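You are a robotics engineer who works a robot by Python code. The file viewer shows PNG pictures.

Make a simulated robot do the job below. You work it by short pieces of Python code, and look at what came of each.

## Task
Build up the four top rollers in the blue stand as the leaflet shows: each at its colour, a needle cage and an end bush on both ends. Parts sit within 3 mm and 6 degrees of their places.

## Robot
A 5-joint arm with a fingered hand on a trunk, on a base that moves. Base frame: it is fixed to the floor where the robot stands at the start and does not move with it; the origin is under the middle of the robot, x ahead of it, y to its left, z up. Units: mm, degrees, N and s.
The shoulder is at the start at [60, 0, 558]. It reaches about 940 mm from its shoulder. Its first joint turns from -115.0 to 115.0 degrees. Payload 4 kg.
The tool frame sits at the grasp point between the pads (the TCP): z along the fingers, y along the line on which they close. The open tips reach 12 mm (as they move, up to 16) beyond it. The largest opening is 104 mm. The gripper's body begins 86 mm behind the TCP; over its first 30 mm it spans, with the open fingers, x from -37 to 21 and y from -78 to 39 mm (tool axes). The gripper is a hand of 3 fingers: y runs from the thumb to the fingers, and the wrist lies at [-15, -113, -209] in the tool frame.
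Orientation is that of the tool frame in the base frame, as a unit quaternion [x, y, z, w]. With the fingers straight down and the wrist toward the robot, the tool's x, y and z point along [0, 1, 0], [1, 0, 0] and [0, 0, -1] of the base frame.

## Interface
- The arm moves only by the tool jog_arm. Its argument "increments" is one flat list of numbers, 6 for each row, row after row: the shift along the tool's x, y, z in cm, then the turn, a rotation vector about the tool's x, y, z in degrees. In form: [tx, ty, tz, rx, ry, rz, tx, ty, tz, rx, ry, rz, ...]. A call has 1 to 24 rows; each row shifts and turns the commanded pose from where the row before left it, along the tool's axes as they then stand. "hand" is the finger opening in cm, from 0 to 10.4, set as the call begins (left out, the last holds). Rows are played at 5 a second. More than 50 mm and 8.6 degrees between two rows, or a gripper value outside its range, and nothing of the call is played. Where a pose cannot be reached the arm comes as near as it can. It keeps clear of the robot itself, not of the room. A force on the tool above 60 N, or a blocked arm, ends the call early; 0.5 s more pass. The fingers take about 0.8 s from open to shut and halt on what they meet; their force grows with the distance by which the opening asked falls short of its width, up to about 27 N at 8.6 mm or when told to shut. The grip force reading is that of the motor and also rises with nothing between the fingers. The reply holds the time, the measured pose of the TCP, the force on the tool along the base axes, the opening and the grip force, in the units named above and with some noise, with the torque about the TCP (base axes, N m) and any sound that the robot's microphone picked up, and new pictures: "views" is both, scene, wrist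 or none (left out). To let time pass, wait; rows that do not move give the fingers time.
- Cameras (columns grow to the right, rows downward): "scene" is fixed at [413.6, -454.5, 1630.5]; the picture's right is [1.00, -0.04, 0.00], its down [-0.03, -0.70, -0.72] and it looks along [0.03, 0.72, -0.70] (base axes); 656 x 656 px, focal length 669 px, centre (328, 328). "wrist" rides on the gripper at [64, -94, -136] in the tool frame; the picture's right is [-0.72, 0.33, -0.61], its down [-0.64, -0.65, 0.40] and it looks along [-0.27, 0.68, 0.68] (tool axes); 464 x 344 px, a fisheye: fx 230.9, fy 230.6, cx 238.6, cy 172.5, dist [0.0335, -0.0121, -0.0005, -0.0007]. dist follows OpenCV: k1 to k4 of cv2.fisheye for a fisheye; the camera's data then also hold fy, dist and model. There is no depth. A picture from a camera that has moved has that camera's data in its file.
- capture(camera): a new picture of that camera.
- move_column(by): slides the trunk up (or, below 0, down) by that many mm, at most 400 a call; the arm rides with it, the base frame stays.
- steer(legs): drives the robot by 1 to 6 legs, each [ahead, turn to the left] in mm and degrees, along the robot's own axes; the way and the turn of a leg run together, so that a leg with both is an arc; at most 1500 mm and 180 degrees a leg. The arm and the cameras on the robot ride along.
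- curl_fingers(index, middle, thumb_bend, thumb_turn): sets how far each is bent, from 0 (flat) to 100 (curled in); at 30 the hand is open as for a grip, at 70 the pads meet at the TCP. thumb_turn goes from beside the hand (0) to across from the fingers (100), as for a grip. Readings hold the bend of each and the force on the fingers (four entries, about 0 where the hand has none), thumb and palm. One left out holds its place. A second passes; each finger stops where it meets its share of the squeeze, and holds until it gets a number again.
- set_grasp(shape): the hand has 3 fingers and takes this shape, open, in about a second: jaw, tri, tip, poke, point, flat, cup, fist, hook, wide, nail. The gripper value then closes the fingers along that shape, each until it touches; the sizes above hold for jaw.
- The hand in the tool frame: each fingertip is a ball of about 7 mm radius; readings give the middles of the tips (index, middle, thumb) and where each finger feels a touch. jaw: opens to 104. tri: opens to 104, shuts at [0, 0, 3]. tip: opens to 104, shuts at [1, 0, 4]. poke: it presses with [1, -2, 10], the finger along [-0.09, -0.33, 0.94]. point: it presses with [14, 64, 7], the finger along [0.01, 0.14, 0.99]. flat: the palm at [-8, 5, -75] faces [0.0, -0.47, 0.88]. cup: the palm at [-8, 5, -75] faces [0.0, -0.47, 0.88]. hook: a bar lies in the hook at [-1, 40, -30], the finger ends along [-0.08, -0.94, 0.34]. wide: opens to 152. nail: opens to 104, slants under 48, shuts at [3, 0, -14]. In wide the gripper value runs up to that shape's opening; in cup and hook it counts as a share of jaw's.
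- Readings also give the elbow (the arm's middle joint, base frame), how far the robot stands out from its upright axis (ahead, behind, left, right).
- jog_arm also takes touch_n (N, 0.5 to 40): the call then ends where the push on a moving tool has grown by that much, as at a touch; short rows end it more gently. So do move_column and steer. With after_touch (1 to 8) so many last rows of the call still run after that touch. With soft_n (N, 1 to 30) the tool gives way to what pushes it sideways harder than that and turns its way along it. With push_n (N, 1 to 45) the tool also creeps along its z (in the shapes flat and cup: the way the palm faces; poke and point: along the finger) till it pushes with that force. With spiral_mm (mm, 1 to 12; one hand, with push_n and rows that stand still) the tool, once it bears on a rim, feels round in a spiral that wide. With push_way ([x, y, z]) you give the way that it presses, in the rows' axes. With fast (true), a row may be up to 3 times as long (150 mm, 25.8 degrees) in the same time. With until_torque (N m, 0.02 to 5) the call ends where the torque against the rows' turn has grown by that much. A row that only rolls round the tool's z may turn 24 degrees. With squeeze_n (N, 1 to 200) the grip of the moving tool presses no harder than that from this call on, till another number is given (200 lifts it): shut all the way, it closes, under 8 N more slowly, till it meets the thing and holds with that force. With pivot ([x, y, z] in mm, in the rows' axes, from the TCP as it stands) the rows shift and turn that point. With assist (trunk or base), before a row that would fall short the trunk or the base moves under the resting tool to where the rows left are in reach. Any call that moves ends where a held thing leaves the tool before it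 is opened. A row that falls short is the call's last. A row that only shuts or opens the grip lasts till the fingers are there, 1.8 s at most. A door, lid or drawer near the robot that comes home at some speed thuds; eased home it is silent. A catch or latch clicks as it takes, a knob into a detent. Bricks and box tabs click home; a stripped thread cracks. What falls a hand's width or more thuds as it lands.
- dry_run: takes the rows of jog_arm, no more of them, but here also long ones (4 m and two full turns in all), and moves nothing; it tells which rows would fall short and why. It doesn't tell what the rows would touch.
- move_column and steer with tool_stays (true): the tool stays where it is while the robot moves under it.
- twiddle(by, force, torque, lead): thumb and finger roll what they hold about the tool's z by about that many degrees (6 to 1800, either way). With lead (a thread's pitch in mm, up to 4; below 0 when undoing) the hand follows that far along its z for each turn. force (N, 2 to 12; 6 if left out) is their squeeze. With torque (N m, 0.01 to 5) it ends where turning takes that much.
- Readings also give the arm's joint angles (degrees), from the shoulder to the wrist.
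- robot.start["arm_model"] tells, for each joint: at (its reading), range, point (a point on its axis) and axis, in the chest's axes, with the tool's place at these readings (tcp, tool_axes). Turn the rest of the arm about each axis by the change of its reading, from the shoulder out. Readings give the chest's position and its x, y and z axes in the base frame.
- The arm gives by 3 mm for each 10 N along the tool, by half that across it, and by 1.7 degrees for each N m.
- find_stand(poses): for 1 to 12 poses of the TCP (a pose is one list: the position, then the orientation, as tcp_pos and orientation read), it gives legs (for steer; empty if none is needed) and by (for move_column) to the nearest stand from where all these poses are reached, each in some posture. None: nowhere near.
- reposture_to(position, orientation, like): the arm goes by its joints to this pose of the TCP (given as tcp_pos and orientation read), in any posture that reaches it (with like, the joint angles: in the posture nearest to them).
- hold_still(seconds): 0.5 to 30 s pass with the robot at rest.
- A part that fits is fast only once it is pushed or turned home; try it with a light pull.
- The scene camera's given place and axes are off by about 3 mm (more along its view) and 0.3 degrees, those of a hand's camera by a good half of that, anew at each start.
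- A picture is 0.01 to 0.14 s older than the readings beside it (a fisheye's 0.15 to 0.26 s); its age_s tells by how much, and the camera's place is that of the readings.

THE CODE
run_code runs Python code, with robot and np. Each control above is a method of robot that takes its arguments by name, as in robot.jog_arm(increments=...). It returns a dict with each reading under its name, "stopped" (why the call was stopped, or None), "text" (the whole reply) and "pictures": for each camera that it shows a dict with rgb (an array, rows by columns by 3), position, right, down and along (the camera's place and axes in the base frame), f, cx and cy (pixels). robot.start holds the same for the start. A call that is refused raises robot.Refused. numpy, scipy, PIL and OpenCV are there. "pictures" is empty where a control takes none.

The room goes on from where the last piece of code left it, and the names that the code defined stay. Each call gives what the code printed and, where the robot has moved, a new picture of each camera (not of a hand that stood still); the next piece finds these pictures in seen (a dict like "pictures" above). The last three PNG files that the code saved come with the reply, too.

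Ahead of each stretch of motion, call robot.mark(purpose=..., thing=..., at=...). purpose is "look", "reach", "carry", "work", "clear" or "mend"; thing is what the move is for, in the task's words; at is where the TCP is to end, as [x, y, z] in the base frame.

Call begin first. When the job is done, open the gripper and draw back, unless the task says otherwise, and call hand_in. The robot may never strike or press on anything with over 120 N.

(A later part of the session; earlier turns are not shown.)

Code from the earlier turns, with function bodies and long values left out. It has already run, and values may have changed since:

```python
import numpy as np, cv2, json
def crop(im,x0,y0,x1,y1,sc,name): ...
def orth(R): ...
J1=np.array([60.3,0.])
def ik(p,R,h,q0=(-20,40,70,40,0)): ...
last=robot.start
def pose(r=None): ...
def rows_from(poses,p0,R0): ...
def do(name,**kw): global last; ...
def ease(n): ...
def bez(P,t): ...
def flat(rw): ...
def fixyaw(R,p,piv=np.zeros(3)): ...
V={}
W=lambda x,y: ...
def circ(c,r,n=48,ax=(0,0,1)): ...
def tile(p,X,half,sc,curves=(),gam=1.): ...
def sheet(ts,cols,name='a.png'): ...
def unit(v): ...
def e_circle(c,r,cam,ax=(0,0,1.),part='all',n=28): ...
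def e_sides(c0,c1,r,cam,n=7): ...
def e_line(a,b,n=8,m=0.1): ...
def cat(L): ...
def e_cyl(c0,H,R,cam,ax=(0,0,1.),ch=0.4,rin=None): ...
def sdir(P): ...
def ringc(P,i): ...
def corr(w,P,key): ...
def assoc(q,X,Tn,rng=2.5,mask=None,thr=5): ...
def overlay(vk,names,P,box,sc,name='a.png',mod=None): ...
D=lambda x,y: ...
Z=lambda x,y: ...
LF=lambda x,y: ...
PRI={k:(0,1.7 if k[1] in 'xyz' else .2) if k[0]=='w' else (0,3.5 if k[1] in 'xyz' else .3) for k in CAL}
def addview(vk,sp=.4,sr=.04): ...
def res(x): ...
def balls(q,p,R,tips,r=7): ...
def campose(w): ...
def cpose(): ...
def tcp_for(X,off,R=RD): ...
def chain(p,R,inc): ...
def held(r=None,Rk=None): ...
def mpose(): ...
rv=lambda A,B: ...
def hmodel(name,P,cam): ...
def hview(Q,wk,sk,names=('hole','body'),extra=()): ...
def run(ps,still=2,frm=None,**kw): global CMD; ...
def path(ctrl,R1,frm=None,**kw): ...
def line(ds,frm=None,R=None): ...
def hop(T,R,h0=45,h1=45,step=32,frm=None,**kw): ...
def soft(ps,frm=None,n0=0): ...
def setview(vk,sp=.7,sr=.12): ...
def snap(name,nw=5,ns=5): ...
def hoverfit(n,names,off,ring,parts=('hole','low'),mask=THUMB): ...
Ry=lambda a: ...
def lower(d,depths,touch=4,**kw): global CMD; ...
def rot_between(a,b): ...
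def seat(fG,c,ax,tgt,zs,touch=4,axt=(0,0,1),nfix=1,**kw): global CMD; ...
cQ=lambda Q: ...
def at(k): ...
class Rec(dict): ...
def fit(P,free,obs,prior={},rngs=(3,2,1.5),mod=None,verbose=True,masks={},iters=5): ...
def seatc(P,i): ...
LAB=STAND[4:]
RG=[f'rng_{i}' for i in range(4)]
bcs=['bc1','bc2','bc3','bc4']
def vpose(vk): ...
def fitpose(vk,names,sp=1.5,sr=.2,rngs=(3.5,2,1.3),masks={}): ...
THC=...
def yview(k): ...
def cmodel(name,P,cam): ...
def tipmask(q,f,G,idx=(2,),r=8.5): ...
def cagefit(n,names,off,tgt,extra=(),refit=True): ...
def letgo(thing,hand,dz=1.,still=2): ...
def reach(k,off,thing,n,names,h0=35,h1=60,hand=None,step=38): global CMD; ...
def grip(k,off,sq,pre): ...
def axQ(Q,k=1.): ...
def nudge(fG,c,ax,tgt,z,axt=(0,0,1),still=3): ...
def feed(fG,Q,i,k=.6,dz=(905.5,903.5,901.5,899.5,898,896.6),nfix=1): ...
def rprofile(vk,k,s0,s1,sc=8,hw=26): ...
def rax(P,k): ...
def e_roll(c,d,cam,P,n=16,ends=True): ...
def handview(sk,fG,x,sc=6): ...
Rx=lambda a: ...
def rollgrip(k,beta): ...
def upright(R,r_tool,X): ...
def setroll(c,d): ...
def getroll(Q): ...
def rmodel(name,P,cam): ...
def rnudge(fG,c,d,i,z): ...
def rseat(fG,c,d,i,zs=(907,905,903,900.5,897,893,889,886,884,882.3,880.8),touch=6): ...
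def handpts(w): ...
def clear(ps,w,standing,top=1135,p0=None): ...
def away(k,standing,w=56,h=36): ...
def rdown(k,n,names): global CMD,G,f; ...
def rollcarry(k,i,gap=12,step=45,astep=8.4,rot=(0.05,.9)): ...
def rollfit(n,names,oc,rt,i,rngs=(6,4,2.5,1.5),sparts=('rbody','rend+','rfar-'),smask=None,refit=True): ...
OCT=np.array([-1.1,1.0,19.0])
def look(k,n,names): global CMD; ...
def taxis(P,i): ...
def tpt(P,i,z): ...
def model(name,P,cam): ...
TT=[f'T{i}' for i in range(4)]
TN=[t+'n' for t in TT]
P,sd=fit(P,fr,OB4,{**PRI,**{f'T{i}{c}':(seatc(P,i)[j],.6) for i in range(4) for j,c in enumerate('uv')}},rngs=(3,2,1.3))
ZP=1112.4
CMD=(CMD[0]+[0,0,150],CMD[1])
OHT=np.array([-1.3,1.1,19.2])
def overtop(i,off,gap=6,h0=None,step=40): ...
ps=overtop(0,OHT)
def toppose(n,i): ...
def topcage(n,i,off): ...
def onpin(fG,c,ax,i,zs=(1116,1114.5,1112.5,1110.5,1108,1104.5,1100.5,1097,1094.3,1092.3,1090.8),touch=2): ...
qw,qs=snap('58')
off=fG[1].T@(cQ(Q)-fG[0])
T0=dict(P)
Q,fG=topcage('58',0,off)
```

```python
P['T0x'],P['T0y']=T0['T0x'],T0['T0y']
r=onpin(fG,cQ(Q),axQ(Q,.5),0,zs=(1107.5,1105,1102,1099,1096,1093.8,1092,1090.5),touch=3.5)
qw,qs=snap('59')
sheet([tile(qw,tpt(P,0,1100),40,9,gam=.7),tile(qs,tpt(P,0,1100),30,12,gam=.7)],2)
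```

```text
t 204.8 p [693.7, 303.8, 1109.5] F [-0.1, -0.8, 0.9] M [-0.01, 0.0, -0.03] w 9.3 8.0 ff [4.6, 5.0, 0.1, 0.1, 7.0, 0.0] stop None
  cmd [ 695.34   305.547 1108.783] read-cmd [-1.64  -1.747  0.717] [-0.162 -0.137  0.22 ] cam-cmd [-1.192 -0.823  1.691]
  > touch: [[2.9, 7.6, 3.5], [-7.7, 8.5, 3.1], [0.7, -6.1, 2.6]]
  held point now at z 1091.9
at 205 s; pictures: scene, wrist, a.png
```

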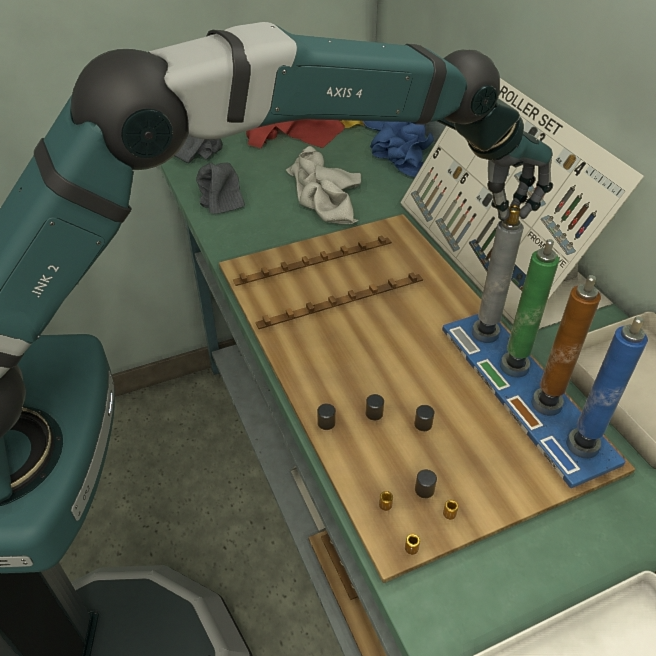

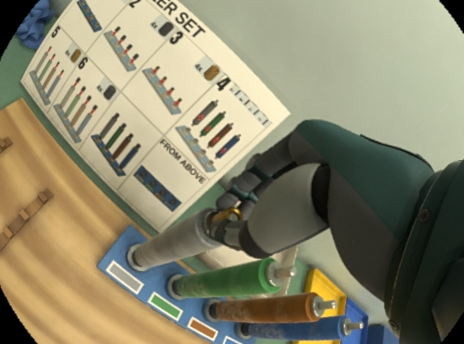

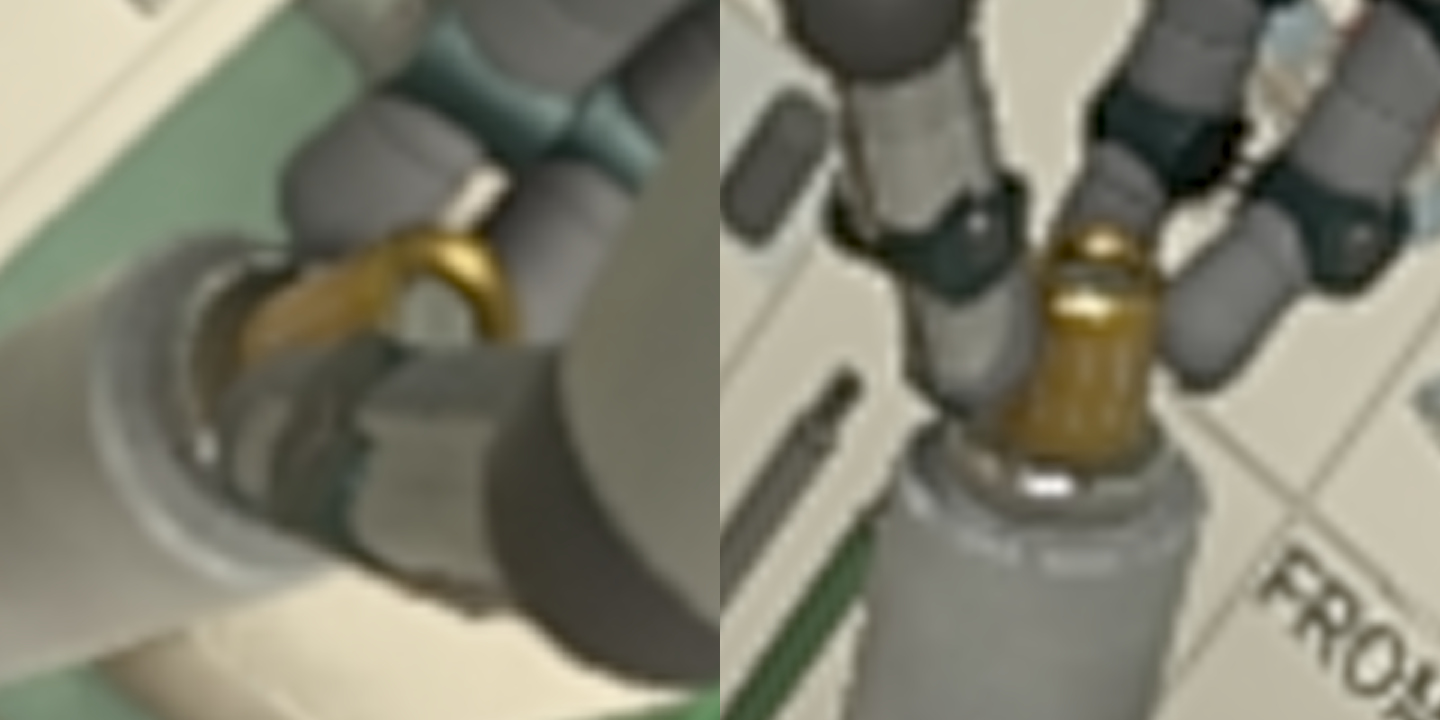

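```python
def fromtop(k,off,thing,w,step=44):
    T,R=tcp_for(at(k),off); p0,R0=CMD; rad=unit(np.r_[p0[:2]-J1,0])
    ps=path([p0+[0,0,70],p0+[0,0,90],p0+[0,0,75]-rad*90,np.r_[T[:2],1150],np.r_[T[:2],1020],T+[0,0,60],T],R,step=step)
    cl=clear(ps,w,range(4),top=ZP+9); h=last['chest position'][2]+1.3; q=ik(p0,R0,h,(-10,40,60,50,0))[0]
    for p,Rk in ps: q,e=ik(p,Rk,h,q)
    t=robot.dry_run(increments=flat(rows_from(ps,*CMD)))['text']; print(len(ps),[c_[0] for c_ in cl],[(p-p0).round().tolist() for p,_ in ps[:4]],q.round(),t.split('\n')[0])
    assert 'every row' in t and len(ps)<=20 and min(c_[0] for c_ in cl[2:])>=12
    robot.mark(purpose='reach',thing=thing,at=T.tolist())
    return run(soft(ps),still=3)
letgo('upper needle cage on the grey roller',3.2,0,2)
fromtop('c6',OCT,'upper needle cage for the green roller',32)
look('c6','60',['c6','c7','c8']+bcs+LAB+TT)
crop(V['s60']['rgb'],470,195,656,460,4,'b.png')
```

```text
t 206.2 p [693.5, 303.7, 1109.6] F [-0.3, 0.1, 0.2] M [-0.02, -0.02, -0.01] w 31.4 0.0 ff [0.0, 0.1, 0.0, 0.0, 0.0, 0.0] stop None
  cmd [ 695.34   305.547 1108.783] read-cmd [-1.84  -1.847  0.817] [-0.162 -0.137  0.22 ] cam-cmd [-1.395 -0.938  1.891]
  > mean force: [0.29, 0.17, 0.03]
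17 [-2, 5, 27, 39, 48, 62, 79, 101, 125, 144, 165, 186, 203, 211, 215, 216, 216] [[-0.0, -0.0, 20.0], [-4.0, -3.0, 44.0], [-19.0, -19.0, 62.0], [-41.0, -44.0, 64.0]] [  1.  23. 136. -16.  -0.] every row is in reach
t 210.4 p [505.2, 4.8, 879.2] F [-0.6, -0.4, 0.2] M [-0.01, 0.04, 0.0] w 31.4 0.1 ff [0.0, 0.1, 0.0, 0.0, 0.0, 0.0] stop None
  cmd [504.514   7.722 881.46 ] read-cmd [ 0.686 -2.922 -2.26 ] [-0.241  0.245  0.139] cam-cmd [ 0.153 -2.472 -1.401]
  > mean force: [-0.1, -0.1, 0.28]
{'w60': (294, 0.2)}
fit-cmd [-0.493 -1.355 -0.691] [-0.169  0.563  0.017] read-fit [ 1.179 -1.567 -1.569] part in tool [ 0.319  1.649 18.293]
at 210 s; pictures: scene, wrist, a.png, b.png
```

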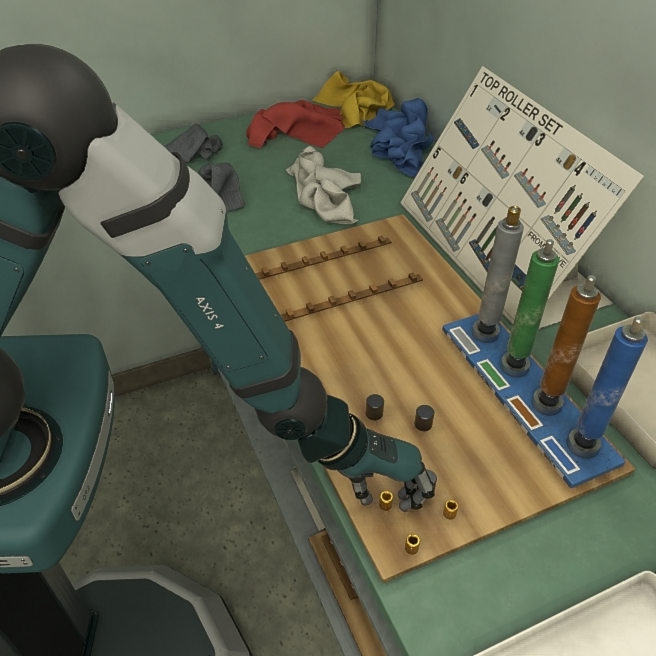

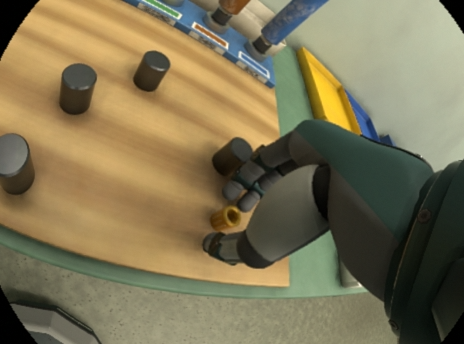

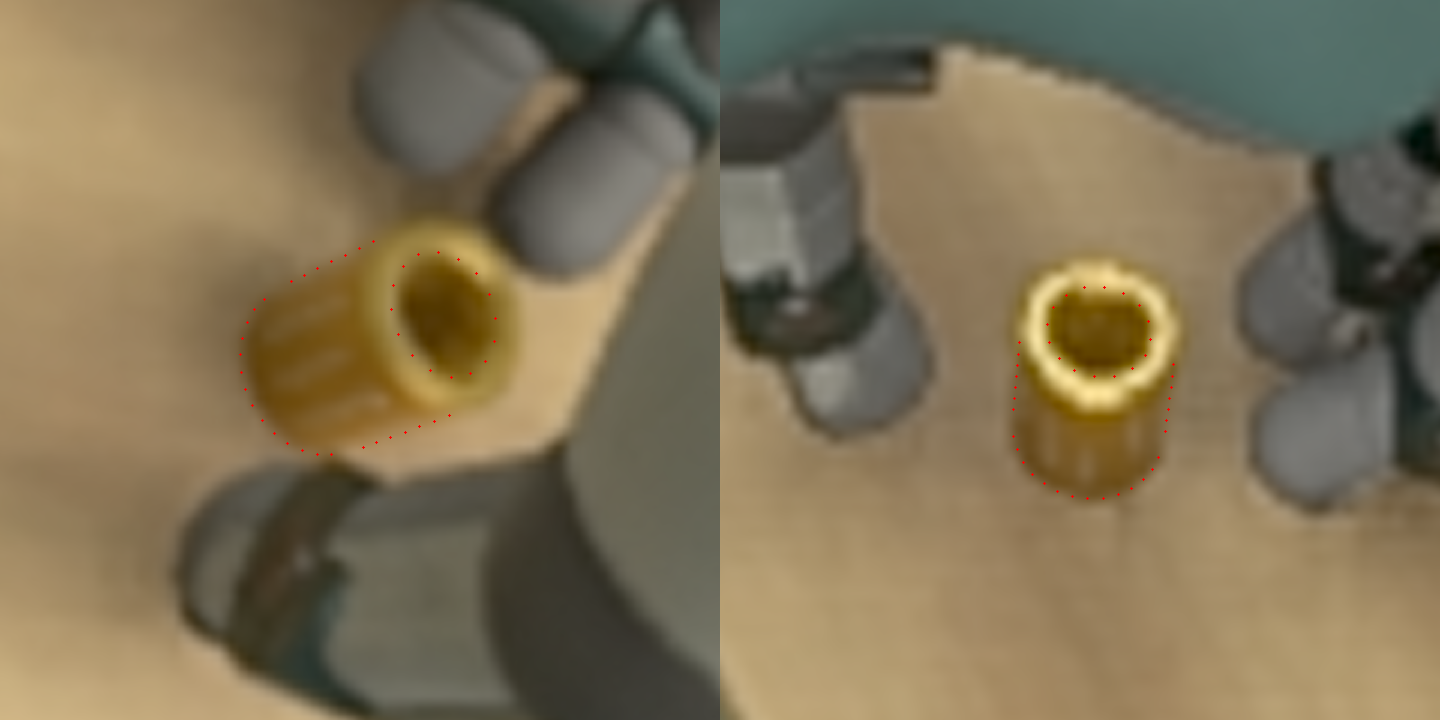

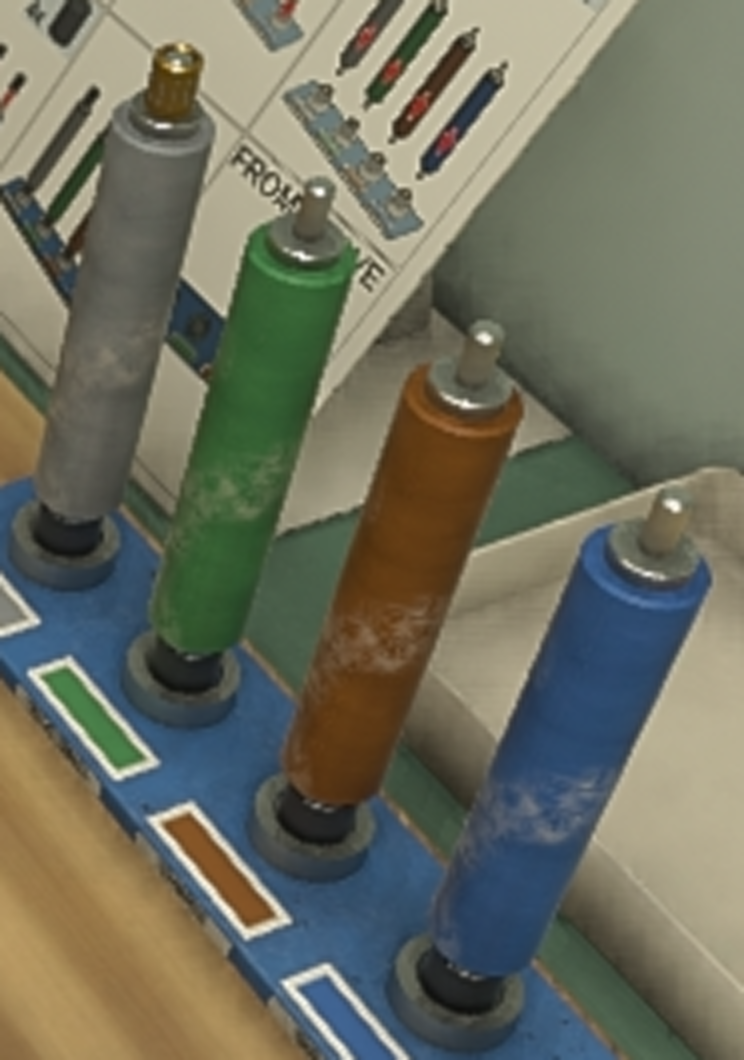

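```python
grip('c6',OCT,8,2.4)
OHT=np.array([-1.6,.7,18.8])
robot.mark(purpose='carry',thing='upper needle cage onto the green roller',at=(tpt(P,1,1091)+[0,0,19]).tolist())
ps=overtop(1,OHT,gap=7,step=44); run(ps,still=3)
qw,qs=snap('61')
Q,fG=topcage('61',1,OHT)
```

```text
t 211.3 p [504.3, 6.2, 880.9] F [0.4, -0.5, 0.2] M [-0.01, -0.03, -0.03] w 27.9 3.1 ff [0.0, 0.0, 0.0, 0.0, 0.1, 0.0] stop None
  cmd [504.514   7.722 881.46 ] read-cmd [-0.214 -1.522 -0.56 ] [-0.079  0.244  0.301] cam-cmd [ 0.802 -1.498 -0.148]
t 213.0 p [504.2, 6.2, 880.8] F [0.3, 0.5, -0.2] M [0.01, -0.01, -0.05] w 10.4 5.1 ff [2.8, 2.4, 0.1, 0.0, 4.1, 0.0] stop None
  cmd [504.514   7.722 881.46 ] read-cmd [-0.314 -1.522 -0.66 ] [-0.079  0.244  0.301] cam-cmd [ 0.774 -1.595 -0.269]
  > mean force: [0.01, -0.13, 0.21]
  > touch: [[1.6, 6.6, 4.6], [-8.8, 7.1, 4.4], [-1.4, -6.7, 3.0]]
(array([-3.888,  0.85 ]), np.float64(7.949203688520101), array([4.6, 4.4, 3. ]))
15 [(76, np.float64(0.0)), (68, np.float64(0.0)), (61, np.float64(0.0)), (61, np.float64(0.0))] [220, 219, 218, 214, 206, 190, 168, 144, 121, 97, 75, 52, 41, 31, 13] [(290, -229), (290, -202), (288, -170), (285, -135), (276, -96), (259, -59), (234, -25), (202, 2), (167, 20), (133, 31), (101, 36), (65, 37), (33, 34), (9, 25), (2, 7)] every row is in reach
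t 217.3 p [724.1, 231.5, 1137.5] F [0.2, -0.2, -0.8] M [-0.01, -0.01, 0.02] w 12.3 5.4 ff [2.8, 3.8, 0.0, 0.0, 4.4, 0.1] stop None
  cmd [ 724.014  231.623 1138.2  ] read-cmd [ 0.086 -0.123 -0.7  ] [ 0.253 -0.042 -0.189] cam-cmd [-0.352 -0.917 -0.729]
  > mean force: [0.0, -0.19, -0.08]
  > touch: [[1.4, 7.4, 3.0], [-8.0, 8.9, 3.6], [-0.5, -6.9, 2.8]]
{'w61': (422, 0.21), 's61': (64, 0.17)}
top moved [0.214 0.733 0.   ]
hand fit-cmd [0.637 0.914 0.211] [ 0.109 -0.122 -0.354] read-fit [-0.551 -1.037 -0.911]
{'w61': (30, 0.23), 's61': (48, 0.16)}
{'hx': (726.16, 0.27), 'hy': (231.06, 0.18), 'hz': (1119.67, 0.18), 'ha': (2.73, 1.18), 'hb': (-1.95, 0.99)} in tool [-1.889  0.942 18.744] target-held [-0.761  0.02  -7.267] pred [-0.443 -0.182 -7.211]
at 217 s; pictures: scene, wrist, a.png, b.png
```

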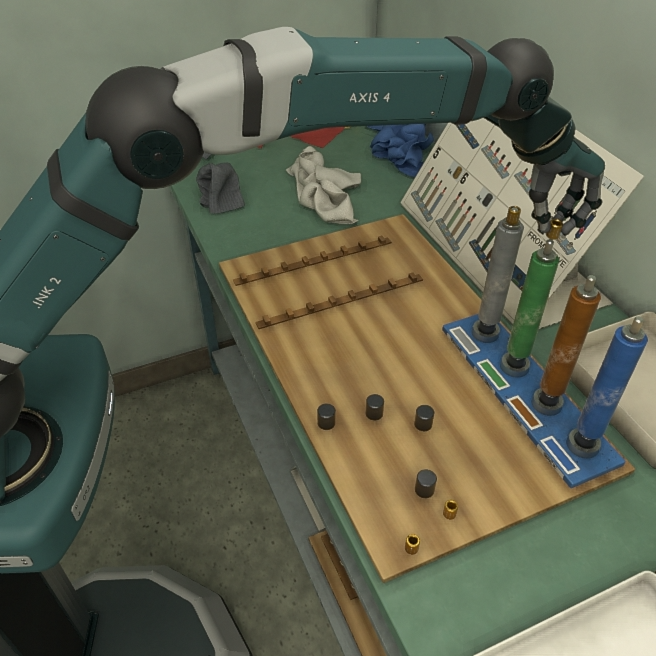

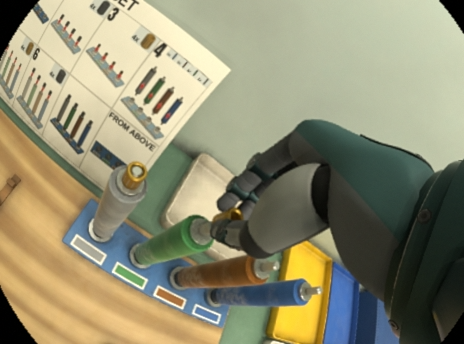

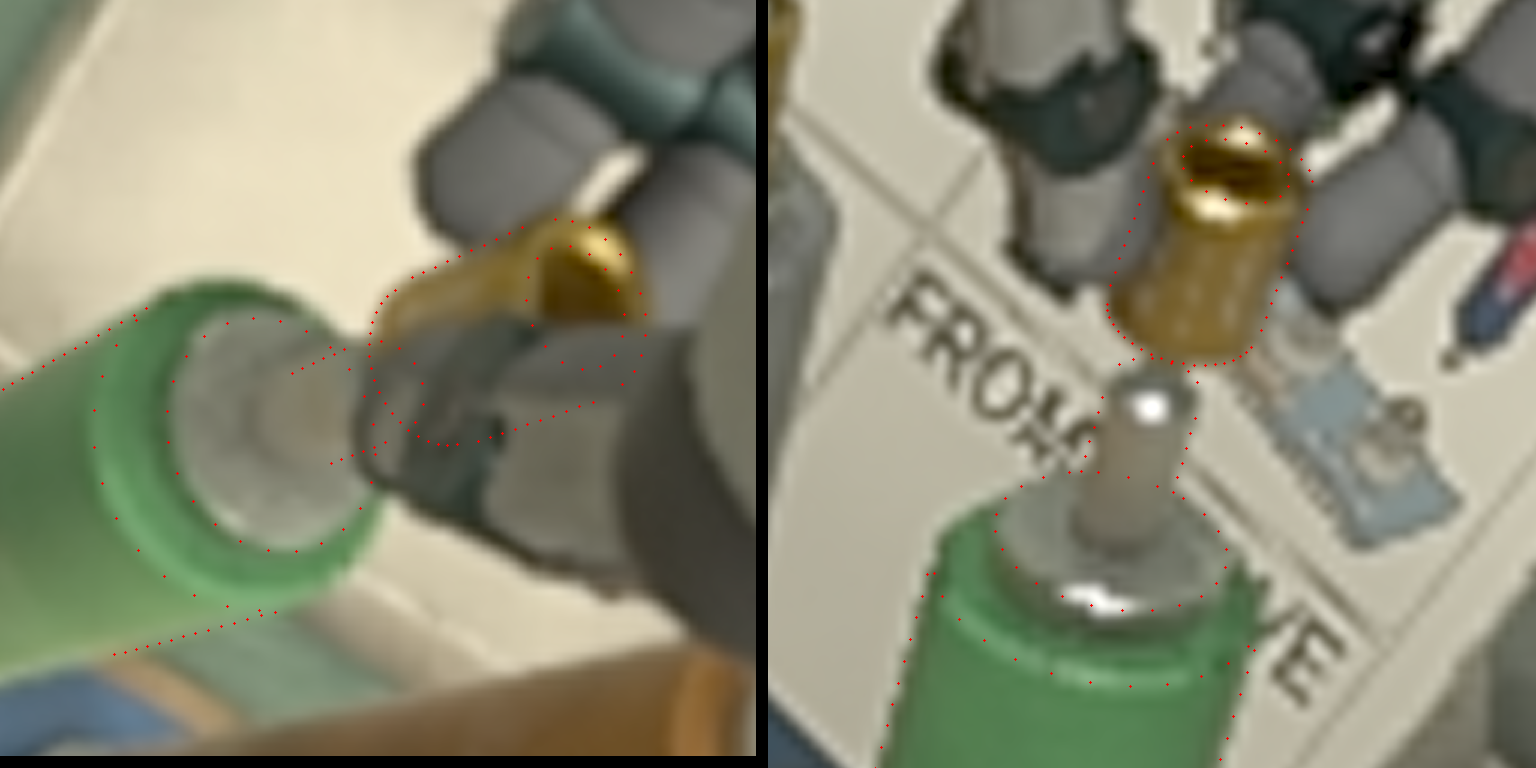

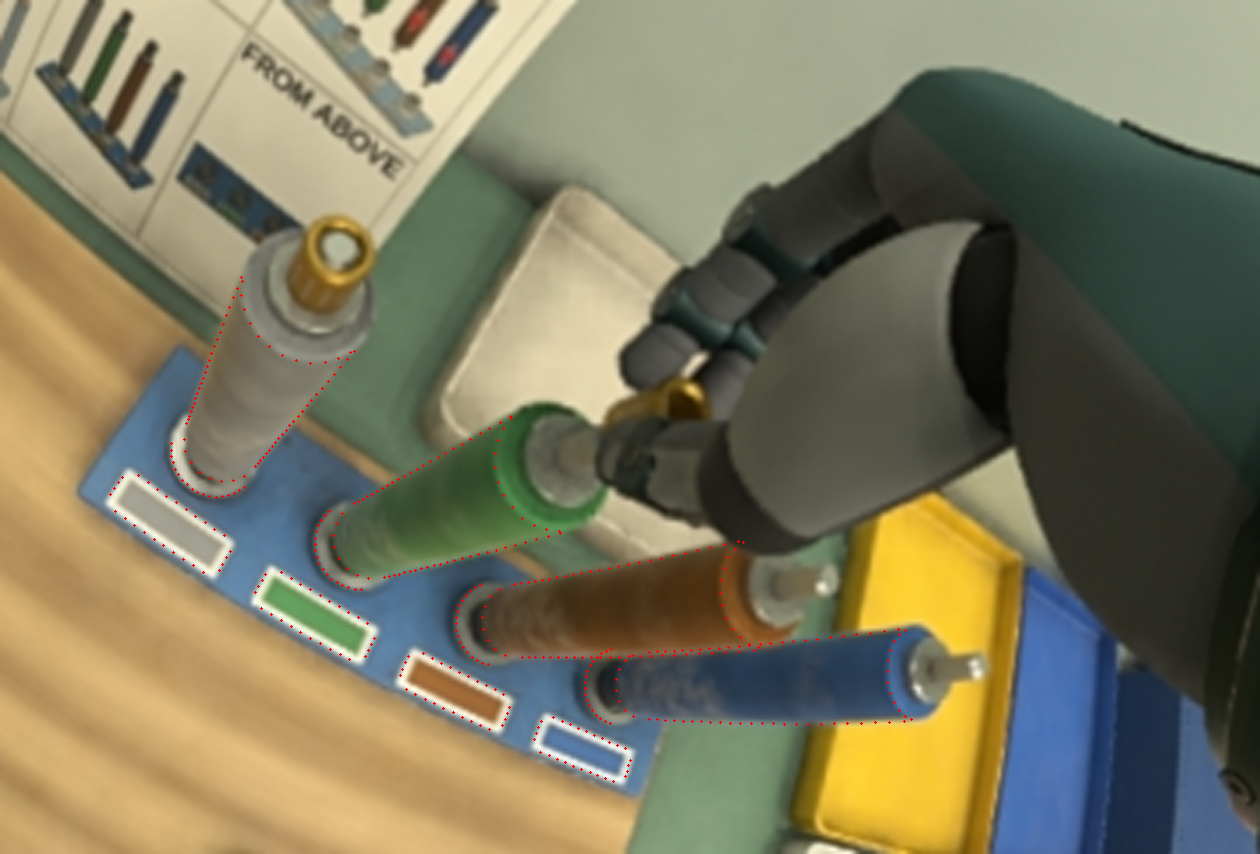

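```python
ZS=(1117.5,1115.3,1113.3,1111.5,1109.5,1107,1103.5,1100,1097,1094.3,1092.3,1090.7)
r=onpin(fG,cQ(Q)+[-.2,0,0],axQ(Q,.75),1,zs=ZS,touch=3.5)
qw,qs=snap('62')
sheet([tile(qw,tpt(P,1,1100),40,9,gam=.7),tile(qs,tpt(P,1,1100),30,12,gam=.7)],2)
```

```text
t 220.2 p [722.8, 230.7, 1109.0] F [-0.1, 0.0, -0.1] M [0.01, 0.0, 0.01] w 11.8 7.9 ff [3.6, 4.5, 0.0, 0.0, 6.0, 0.0] stop None
  cmd [ 723.321  232.924 1109.342] read-cmd [-0.521 -2.224 -0.342] [-0.434  0.041  0.442] cam-cmd [-1.475 -1.174  0.761]
  > touch: [[1.9, 7.1, 2.8], [-7.5, 8.7, 3.0], [-1.8, -5.2, 2.2]]
  held point now at z 1091.3
at 220 s; pictures: scene, wrist, a.png
```

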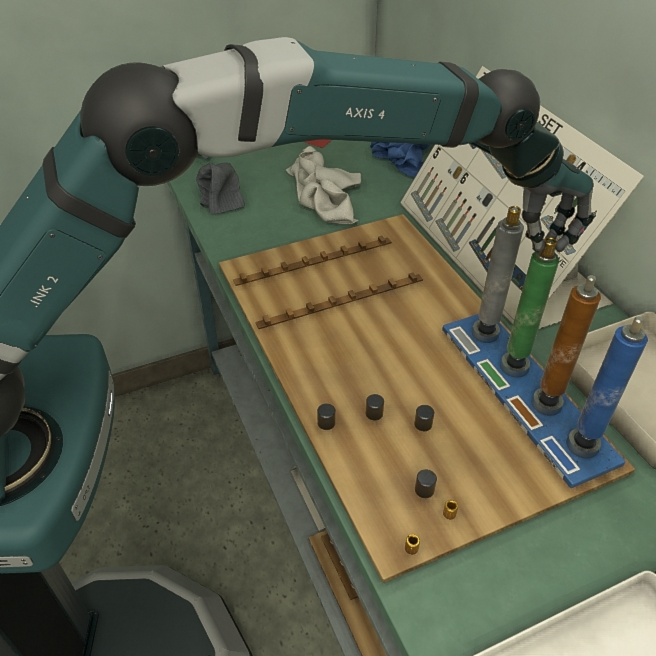

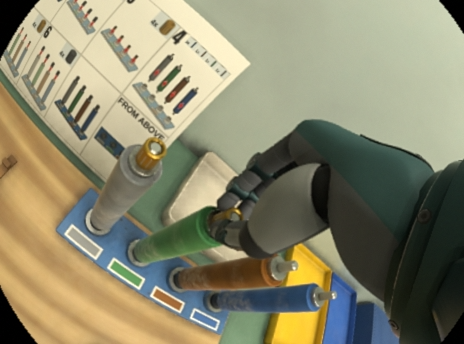

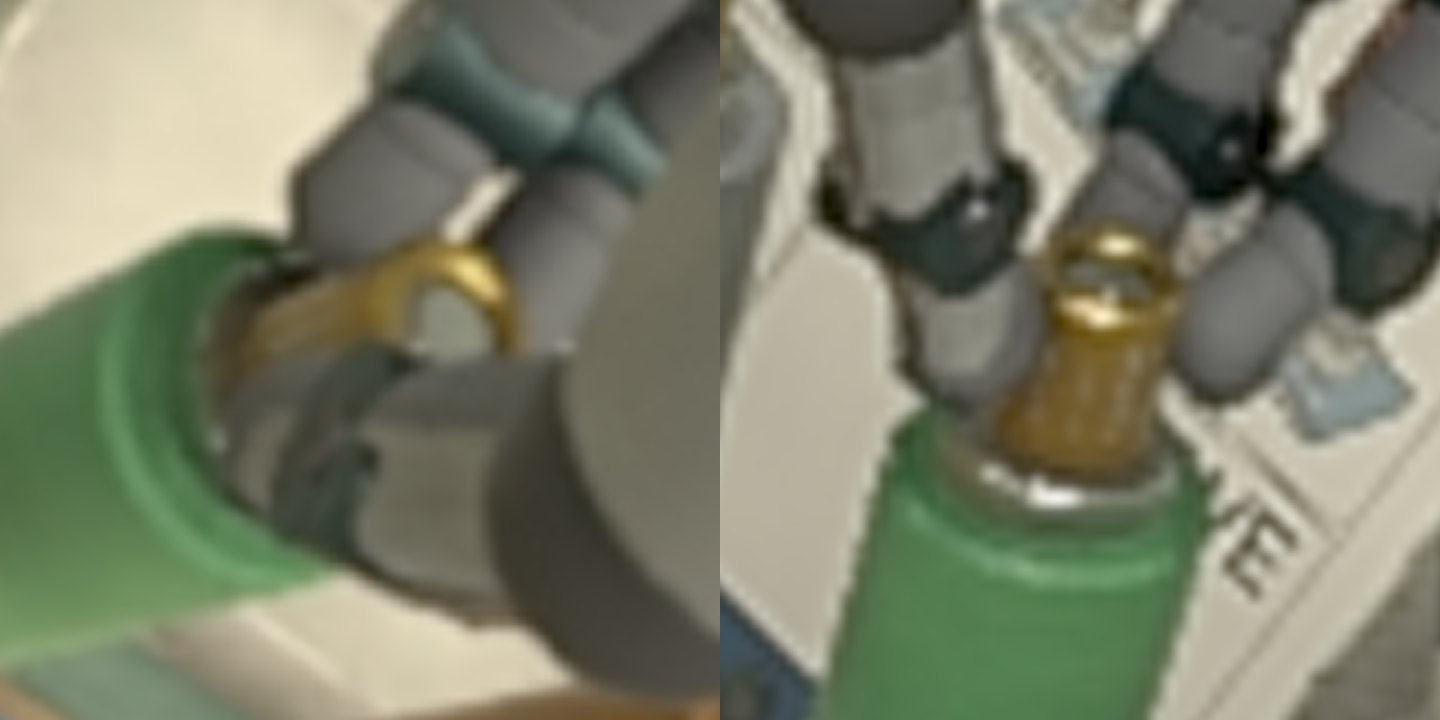

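```python
letgo('upper needle cage on the green roller',3.2,0,2)
fromtop('c7',OCT,'upper needle cage for the brown roller',32)
look('c7','63',['c7','c8']+bcs+LAB+TT)
crop(V['s63']['rgb'],470,195,656,460,4,'b.png')
```

```text
t 221.5 p [723.0, 230.8, 1108.7] F [-0.9, -0.4, 0.1] M [0.02, 0.02, 0.02] w 34.3 0.0 ff [0.1, 0.0, 0.0, 0.0, 0.0, 0.1] stop None
  cmd [ 723.321  232.924 1109.342] read-cmd [-0.321 -2.124 -0.642] [-0.434  0.041  0.442] cam-cmd [-1.35  -1.051  0.478]
  > mean force: [-0.08, 0.12, 0.05]
15 [-2, 6, 29, 40, 49, 61, 72, 89, 108, 121, 133, 141, 145, 147, 147] [[-0.0, -0.0, 20.0], [-4.0, -3.0, 46.0], [-22.0, -20.0, 63.0], [-44.0, -47.0, 62.0]] [  3.  31. 120.  -8.  -0.] every row is in reach
t 225.4 p [587.8, -11.1, 879.6] F [-0.1, -1.0, -0.1] M [0.04, 0.01, -0.02] w 34.3 0.1 ff [0.0, 0.0, 0.0, 0.0, 0.1, 0.0] stop None
  cmd [585.192  -8.155 881.46 ] read-cmd [ 2.608 -2.945 -1.86 ] [-0.644  0.176  0.592] cam-cmd [ 2.382 -1.909 -1.431]
  > mean force: [0.44, -0.03, -0.47]
{'w63': (282, 0.21)}
fit-cmd [ 2.343 -1.189 -0.632] [-0.294  0.3    0.555] read-fit [ 0.265 -1.755 -1.228] part in tool [ 0.096 -1.301 18.374]
at 225 s; pictures: scene, wrist, a.png, b.png
```

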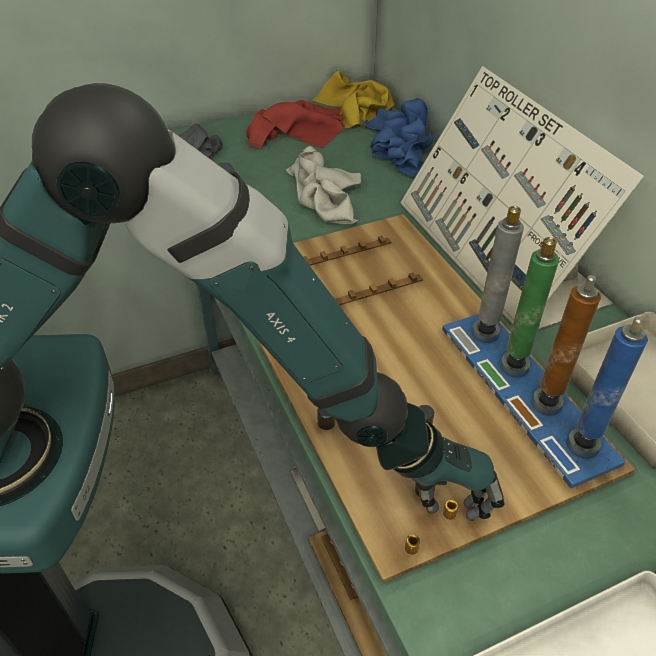

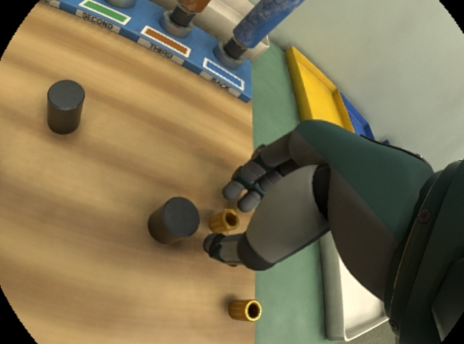

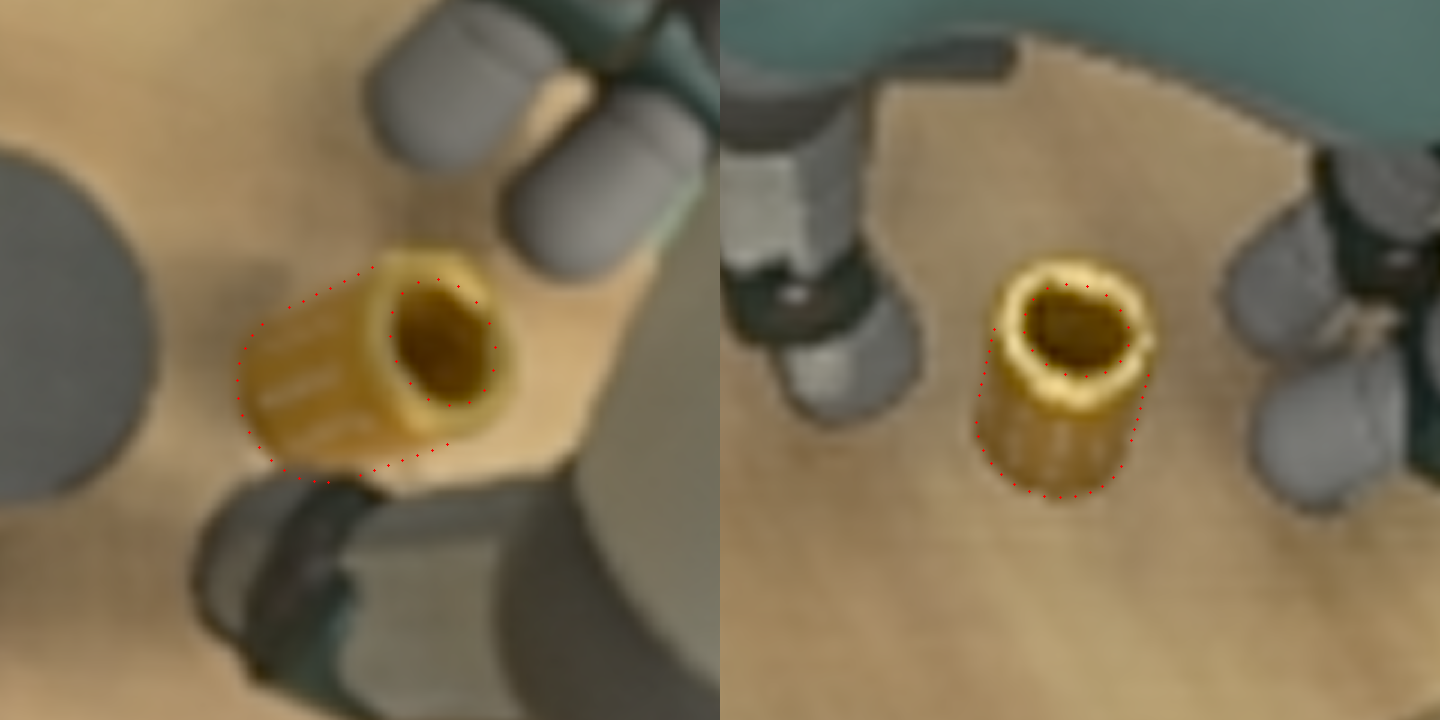

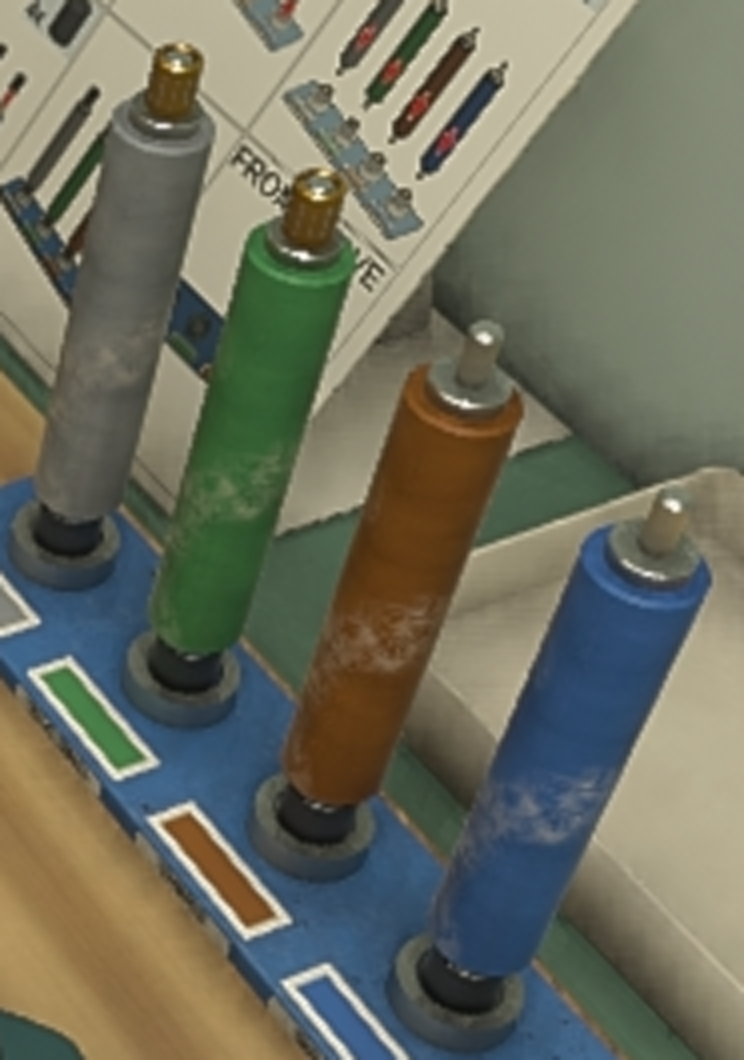

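```python
CMD=(CMD[0],orth(vpose('w63')[1]+pose()[1]))
grip('c7',OCT,8,2.4)
robot.mark(purpose='carry',thing='upper needle cage onto the brown roller',at=(tpt(P,2,1091)+[0,0,19]).tolist())
ps=overtop(2,OHT,gap=7,step=44); run(ps,still=3)
qw,qs=snap('64')
Q,fG=topcage('64',2,OHT)
```

```text
t 226.3 p [583.7, -8.6, 881.0] F [0.4, -0.3, 0.7] M [0.01, 0.03, 0.01] w 26.6 4.4 ff [0.1, 0.0, 0.0, 0.0, 0.0, 0.0] stop None
  cmd [585.192  -8.155 881.46 ] read-cmd [-1.492 -0.445 -0.46 ] [ 0.162 -0.004 -0.301] cam-cmd [-2.247 -1.406  0.162]
t 228.0 p [583.8, -8.6, 881.2] F [0.5, 0.5, 1.2] M [0.01, 0.01, 0.01] w 9.1 5.0 ff [2.3, 2.7, 0.1, 0.1, 4.5, 0.0] stop None
  cmd [585.192  -8.155 881.46 ] read-cmd [-1.392 -0.445 -0.26 ] [ 0.162 -0.004 -0.218] cam-cmd [-2.103 -1.401  0.388]
  > mean force: [-0.01, 0.0, 0.06]
  > touch: [[3.2, 5.9, 4.3], [-7.2, 4.9, 3.9], [-0.4, -8.7, 2.5]]
(array([-1.413, -0.706]), np.float64(8.05748980709345), array([4.3, 3.9, 2.5]))
14 [(71, np.float64(0.0)), (63, np.float64(0.0)), (58, np.float64(0.0)), (58, np.float64(0.0))] [150, 150, 149, 146, 139, 128, 114, 103, 87, 69, 49, 41, 31, 13] [(219, -230), (219, -204), (218, -173), (215, -139), (209, -101), (198, -63), (180, -28), (155, 2), (128, 22), (95, 34), (61, 37), (30, 35), (7, 25), (2, 7)] every row is in reach
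t 231.7 p [753.1, 154.3, 1140.8] F [0.8, -0.6, -0.2] M [0.0, -0.02, 0.03] w 11.5 5.1 ff [2.4, 3.7, 0.1, 0.0, 4.9, 0.0] stop None
  cmd [ 754.111  157.891 1138.2  ] read-cmd [-1.011 -3.591  2.6  ] [ 0.122 -0.395 -0.248] cam-cmd [-1.855 -3.038  3.015]
  > mean force: [-0.19, 0.0, -0.22]
  > touch: [[2.7, 5.2, 3.1], [-8.0, 4.7, 3.1], [-0.1, -9.2, 3.0]]
{'w64': (413, 0.2), 's64': (62, 0.2)}
top moved [0.182 0.834 0.   ]
hand fit-cmd [-1.654 -1.865  3.697] [ 0.049 -0.377 -0.495] read-fit [ 0.643 -1.725 -1.097]
{'w64': (33, 0.15), 's64': (48, 0.28)}
{'hx': (752.26, 0.3), 'hy': (156.65, 0.17), 'hz': (1121.81, 0.2), 'ha': (-0.3, 1.16), 'hb': (-4.91, 0.77)} in tool [ 0.656 -0.211 20.085] target-held [ 3.064  0.671 -9.411] pred [  1.744   2.71  -10.703]
at 232 s; pictures: scene, wrist, a.png, b.png
```

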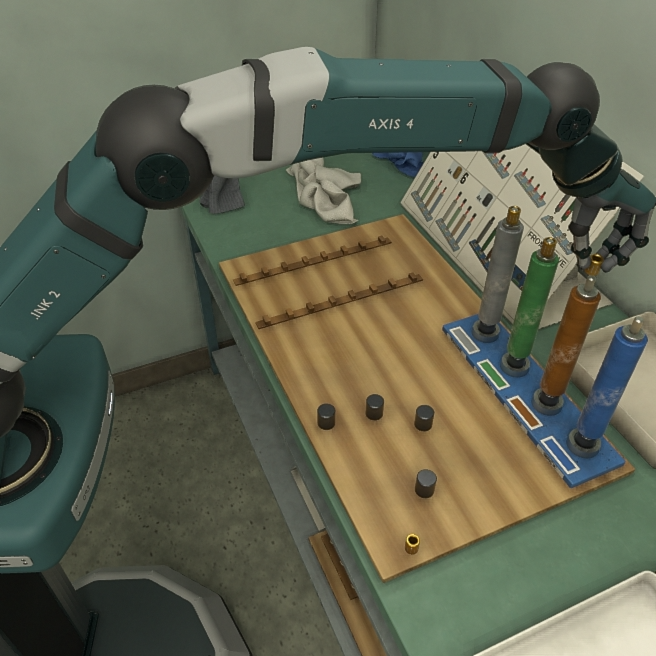

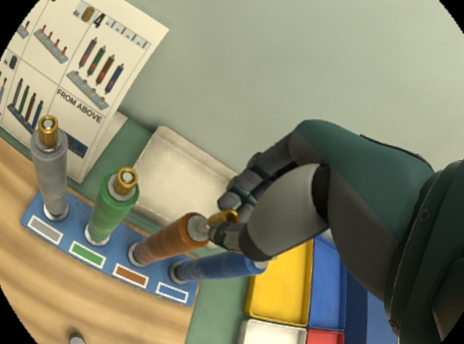

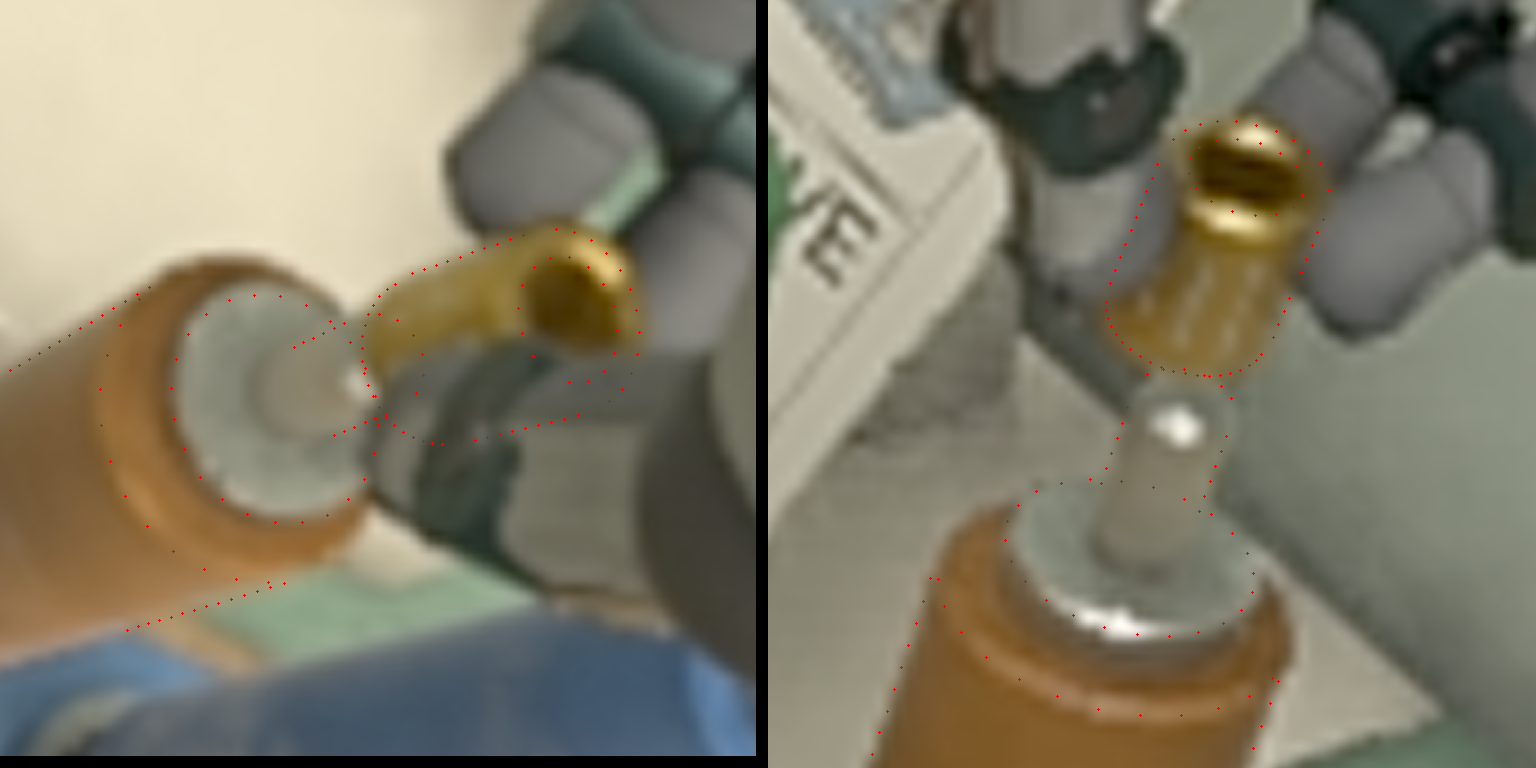

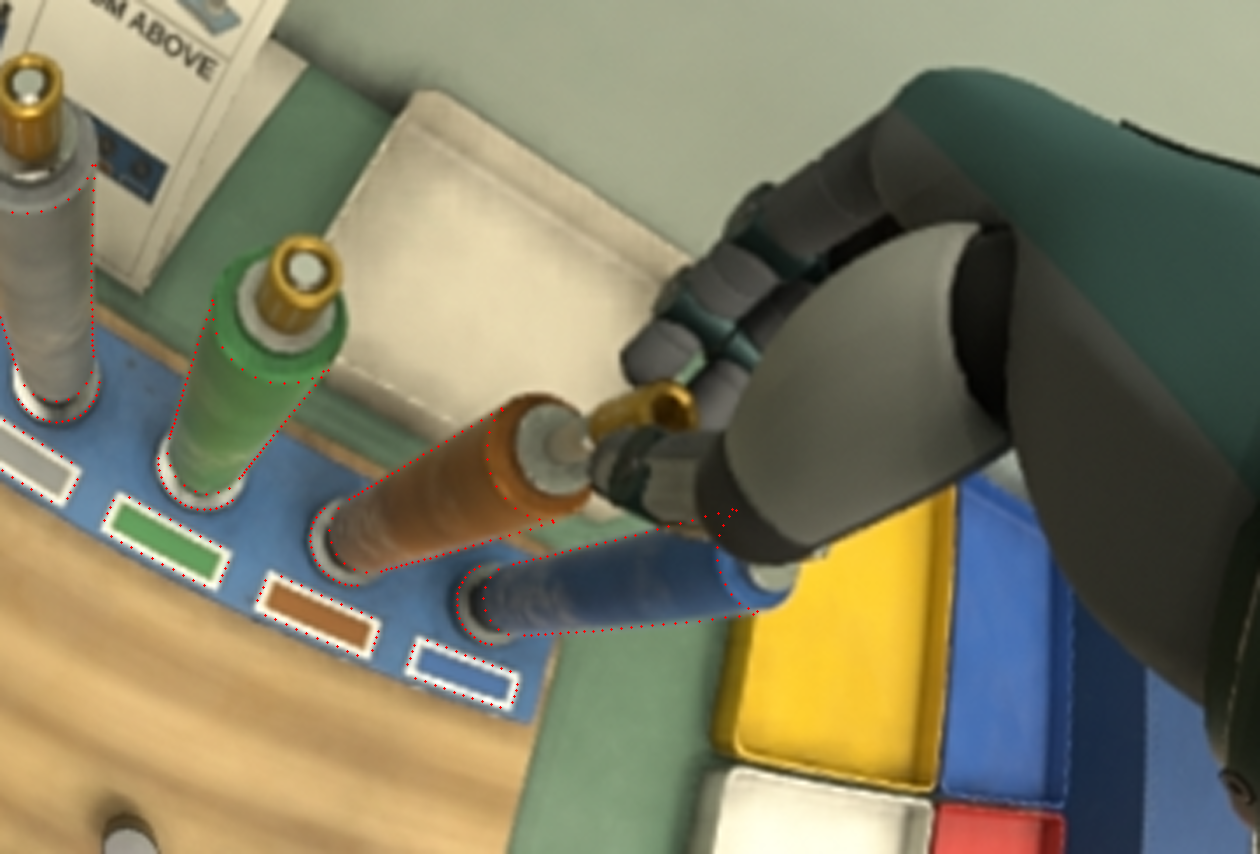

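```python
off=nudge(fG,cQ(Q),axQ(Q,.85),tpt(P,2,ZP),ZP+3.5)
snap('65')
Q,fG=topcage('65',2,off)
```

```text
t 232.8 p [756.4, 156.8, 1135.8] F [0.1, 0.3, 0.3] M [0.0, -0.01, 0.0] w 11.5 5.7 ff [2.4, 3.7, 0.1, 0.0, 4.8, 0.0] stop None
  cmd [ 755.517  158.185 1135.977] read-cmd [ 0.883 -1.385 -0.177] [-0.038  0.184 -0.108] cam-cmd [ 0.445 -1.782  0.687]
  > mean force: [-0.13, 0.01, 0.06]
  > touch: [[2.3, 5.8, 3.6], [-8.1, 4.5, 2.4], [-1.1, -9.0, 2.8]]
{'w65': (429, 0.19), 's65': (61, 0.2)}
top moved [-0.02  -0.025  0.   ]
hand fit-cmd [-0.065 -0.158  0.562] [-0.269  0.049  0.04 ] read-fit [ 0.948 -1.226 -0.74 ]
{'w65': (32, 0.13), 's65': (41, 0.26)}
{'hx': (755.21, 0.35), 'hy': (157.19, 0.17), 'hz': (1116.84, 0.2), 'ha': (-1.01, 1.38), 'hb': (-0.85, 0.8)} in tool [ 0.759 -0.204 19.707] target-held [ 0.088  0.1   -4.436] pred [ 0.062  0.228 -4.067]
at 233 s; pictures: scene, wrist, a.png, b.png
```

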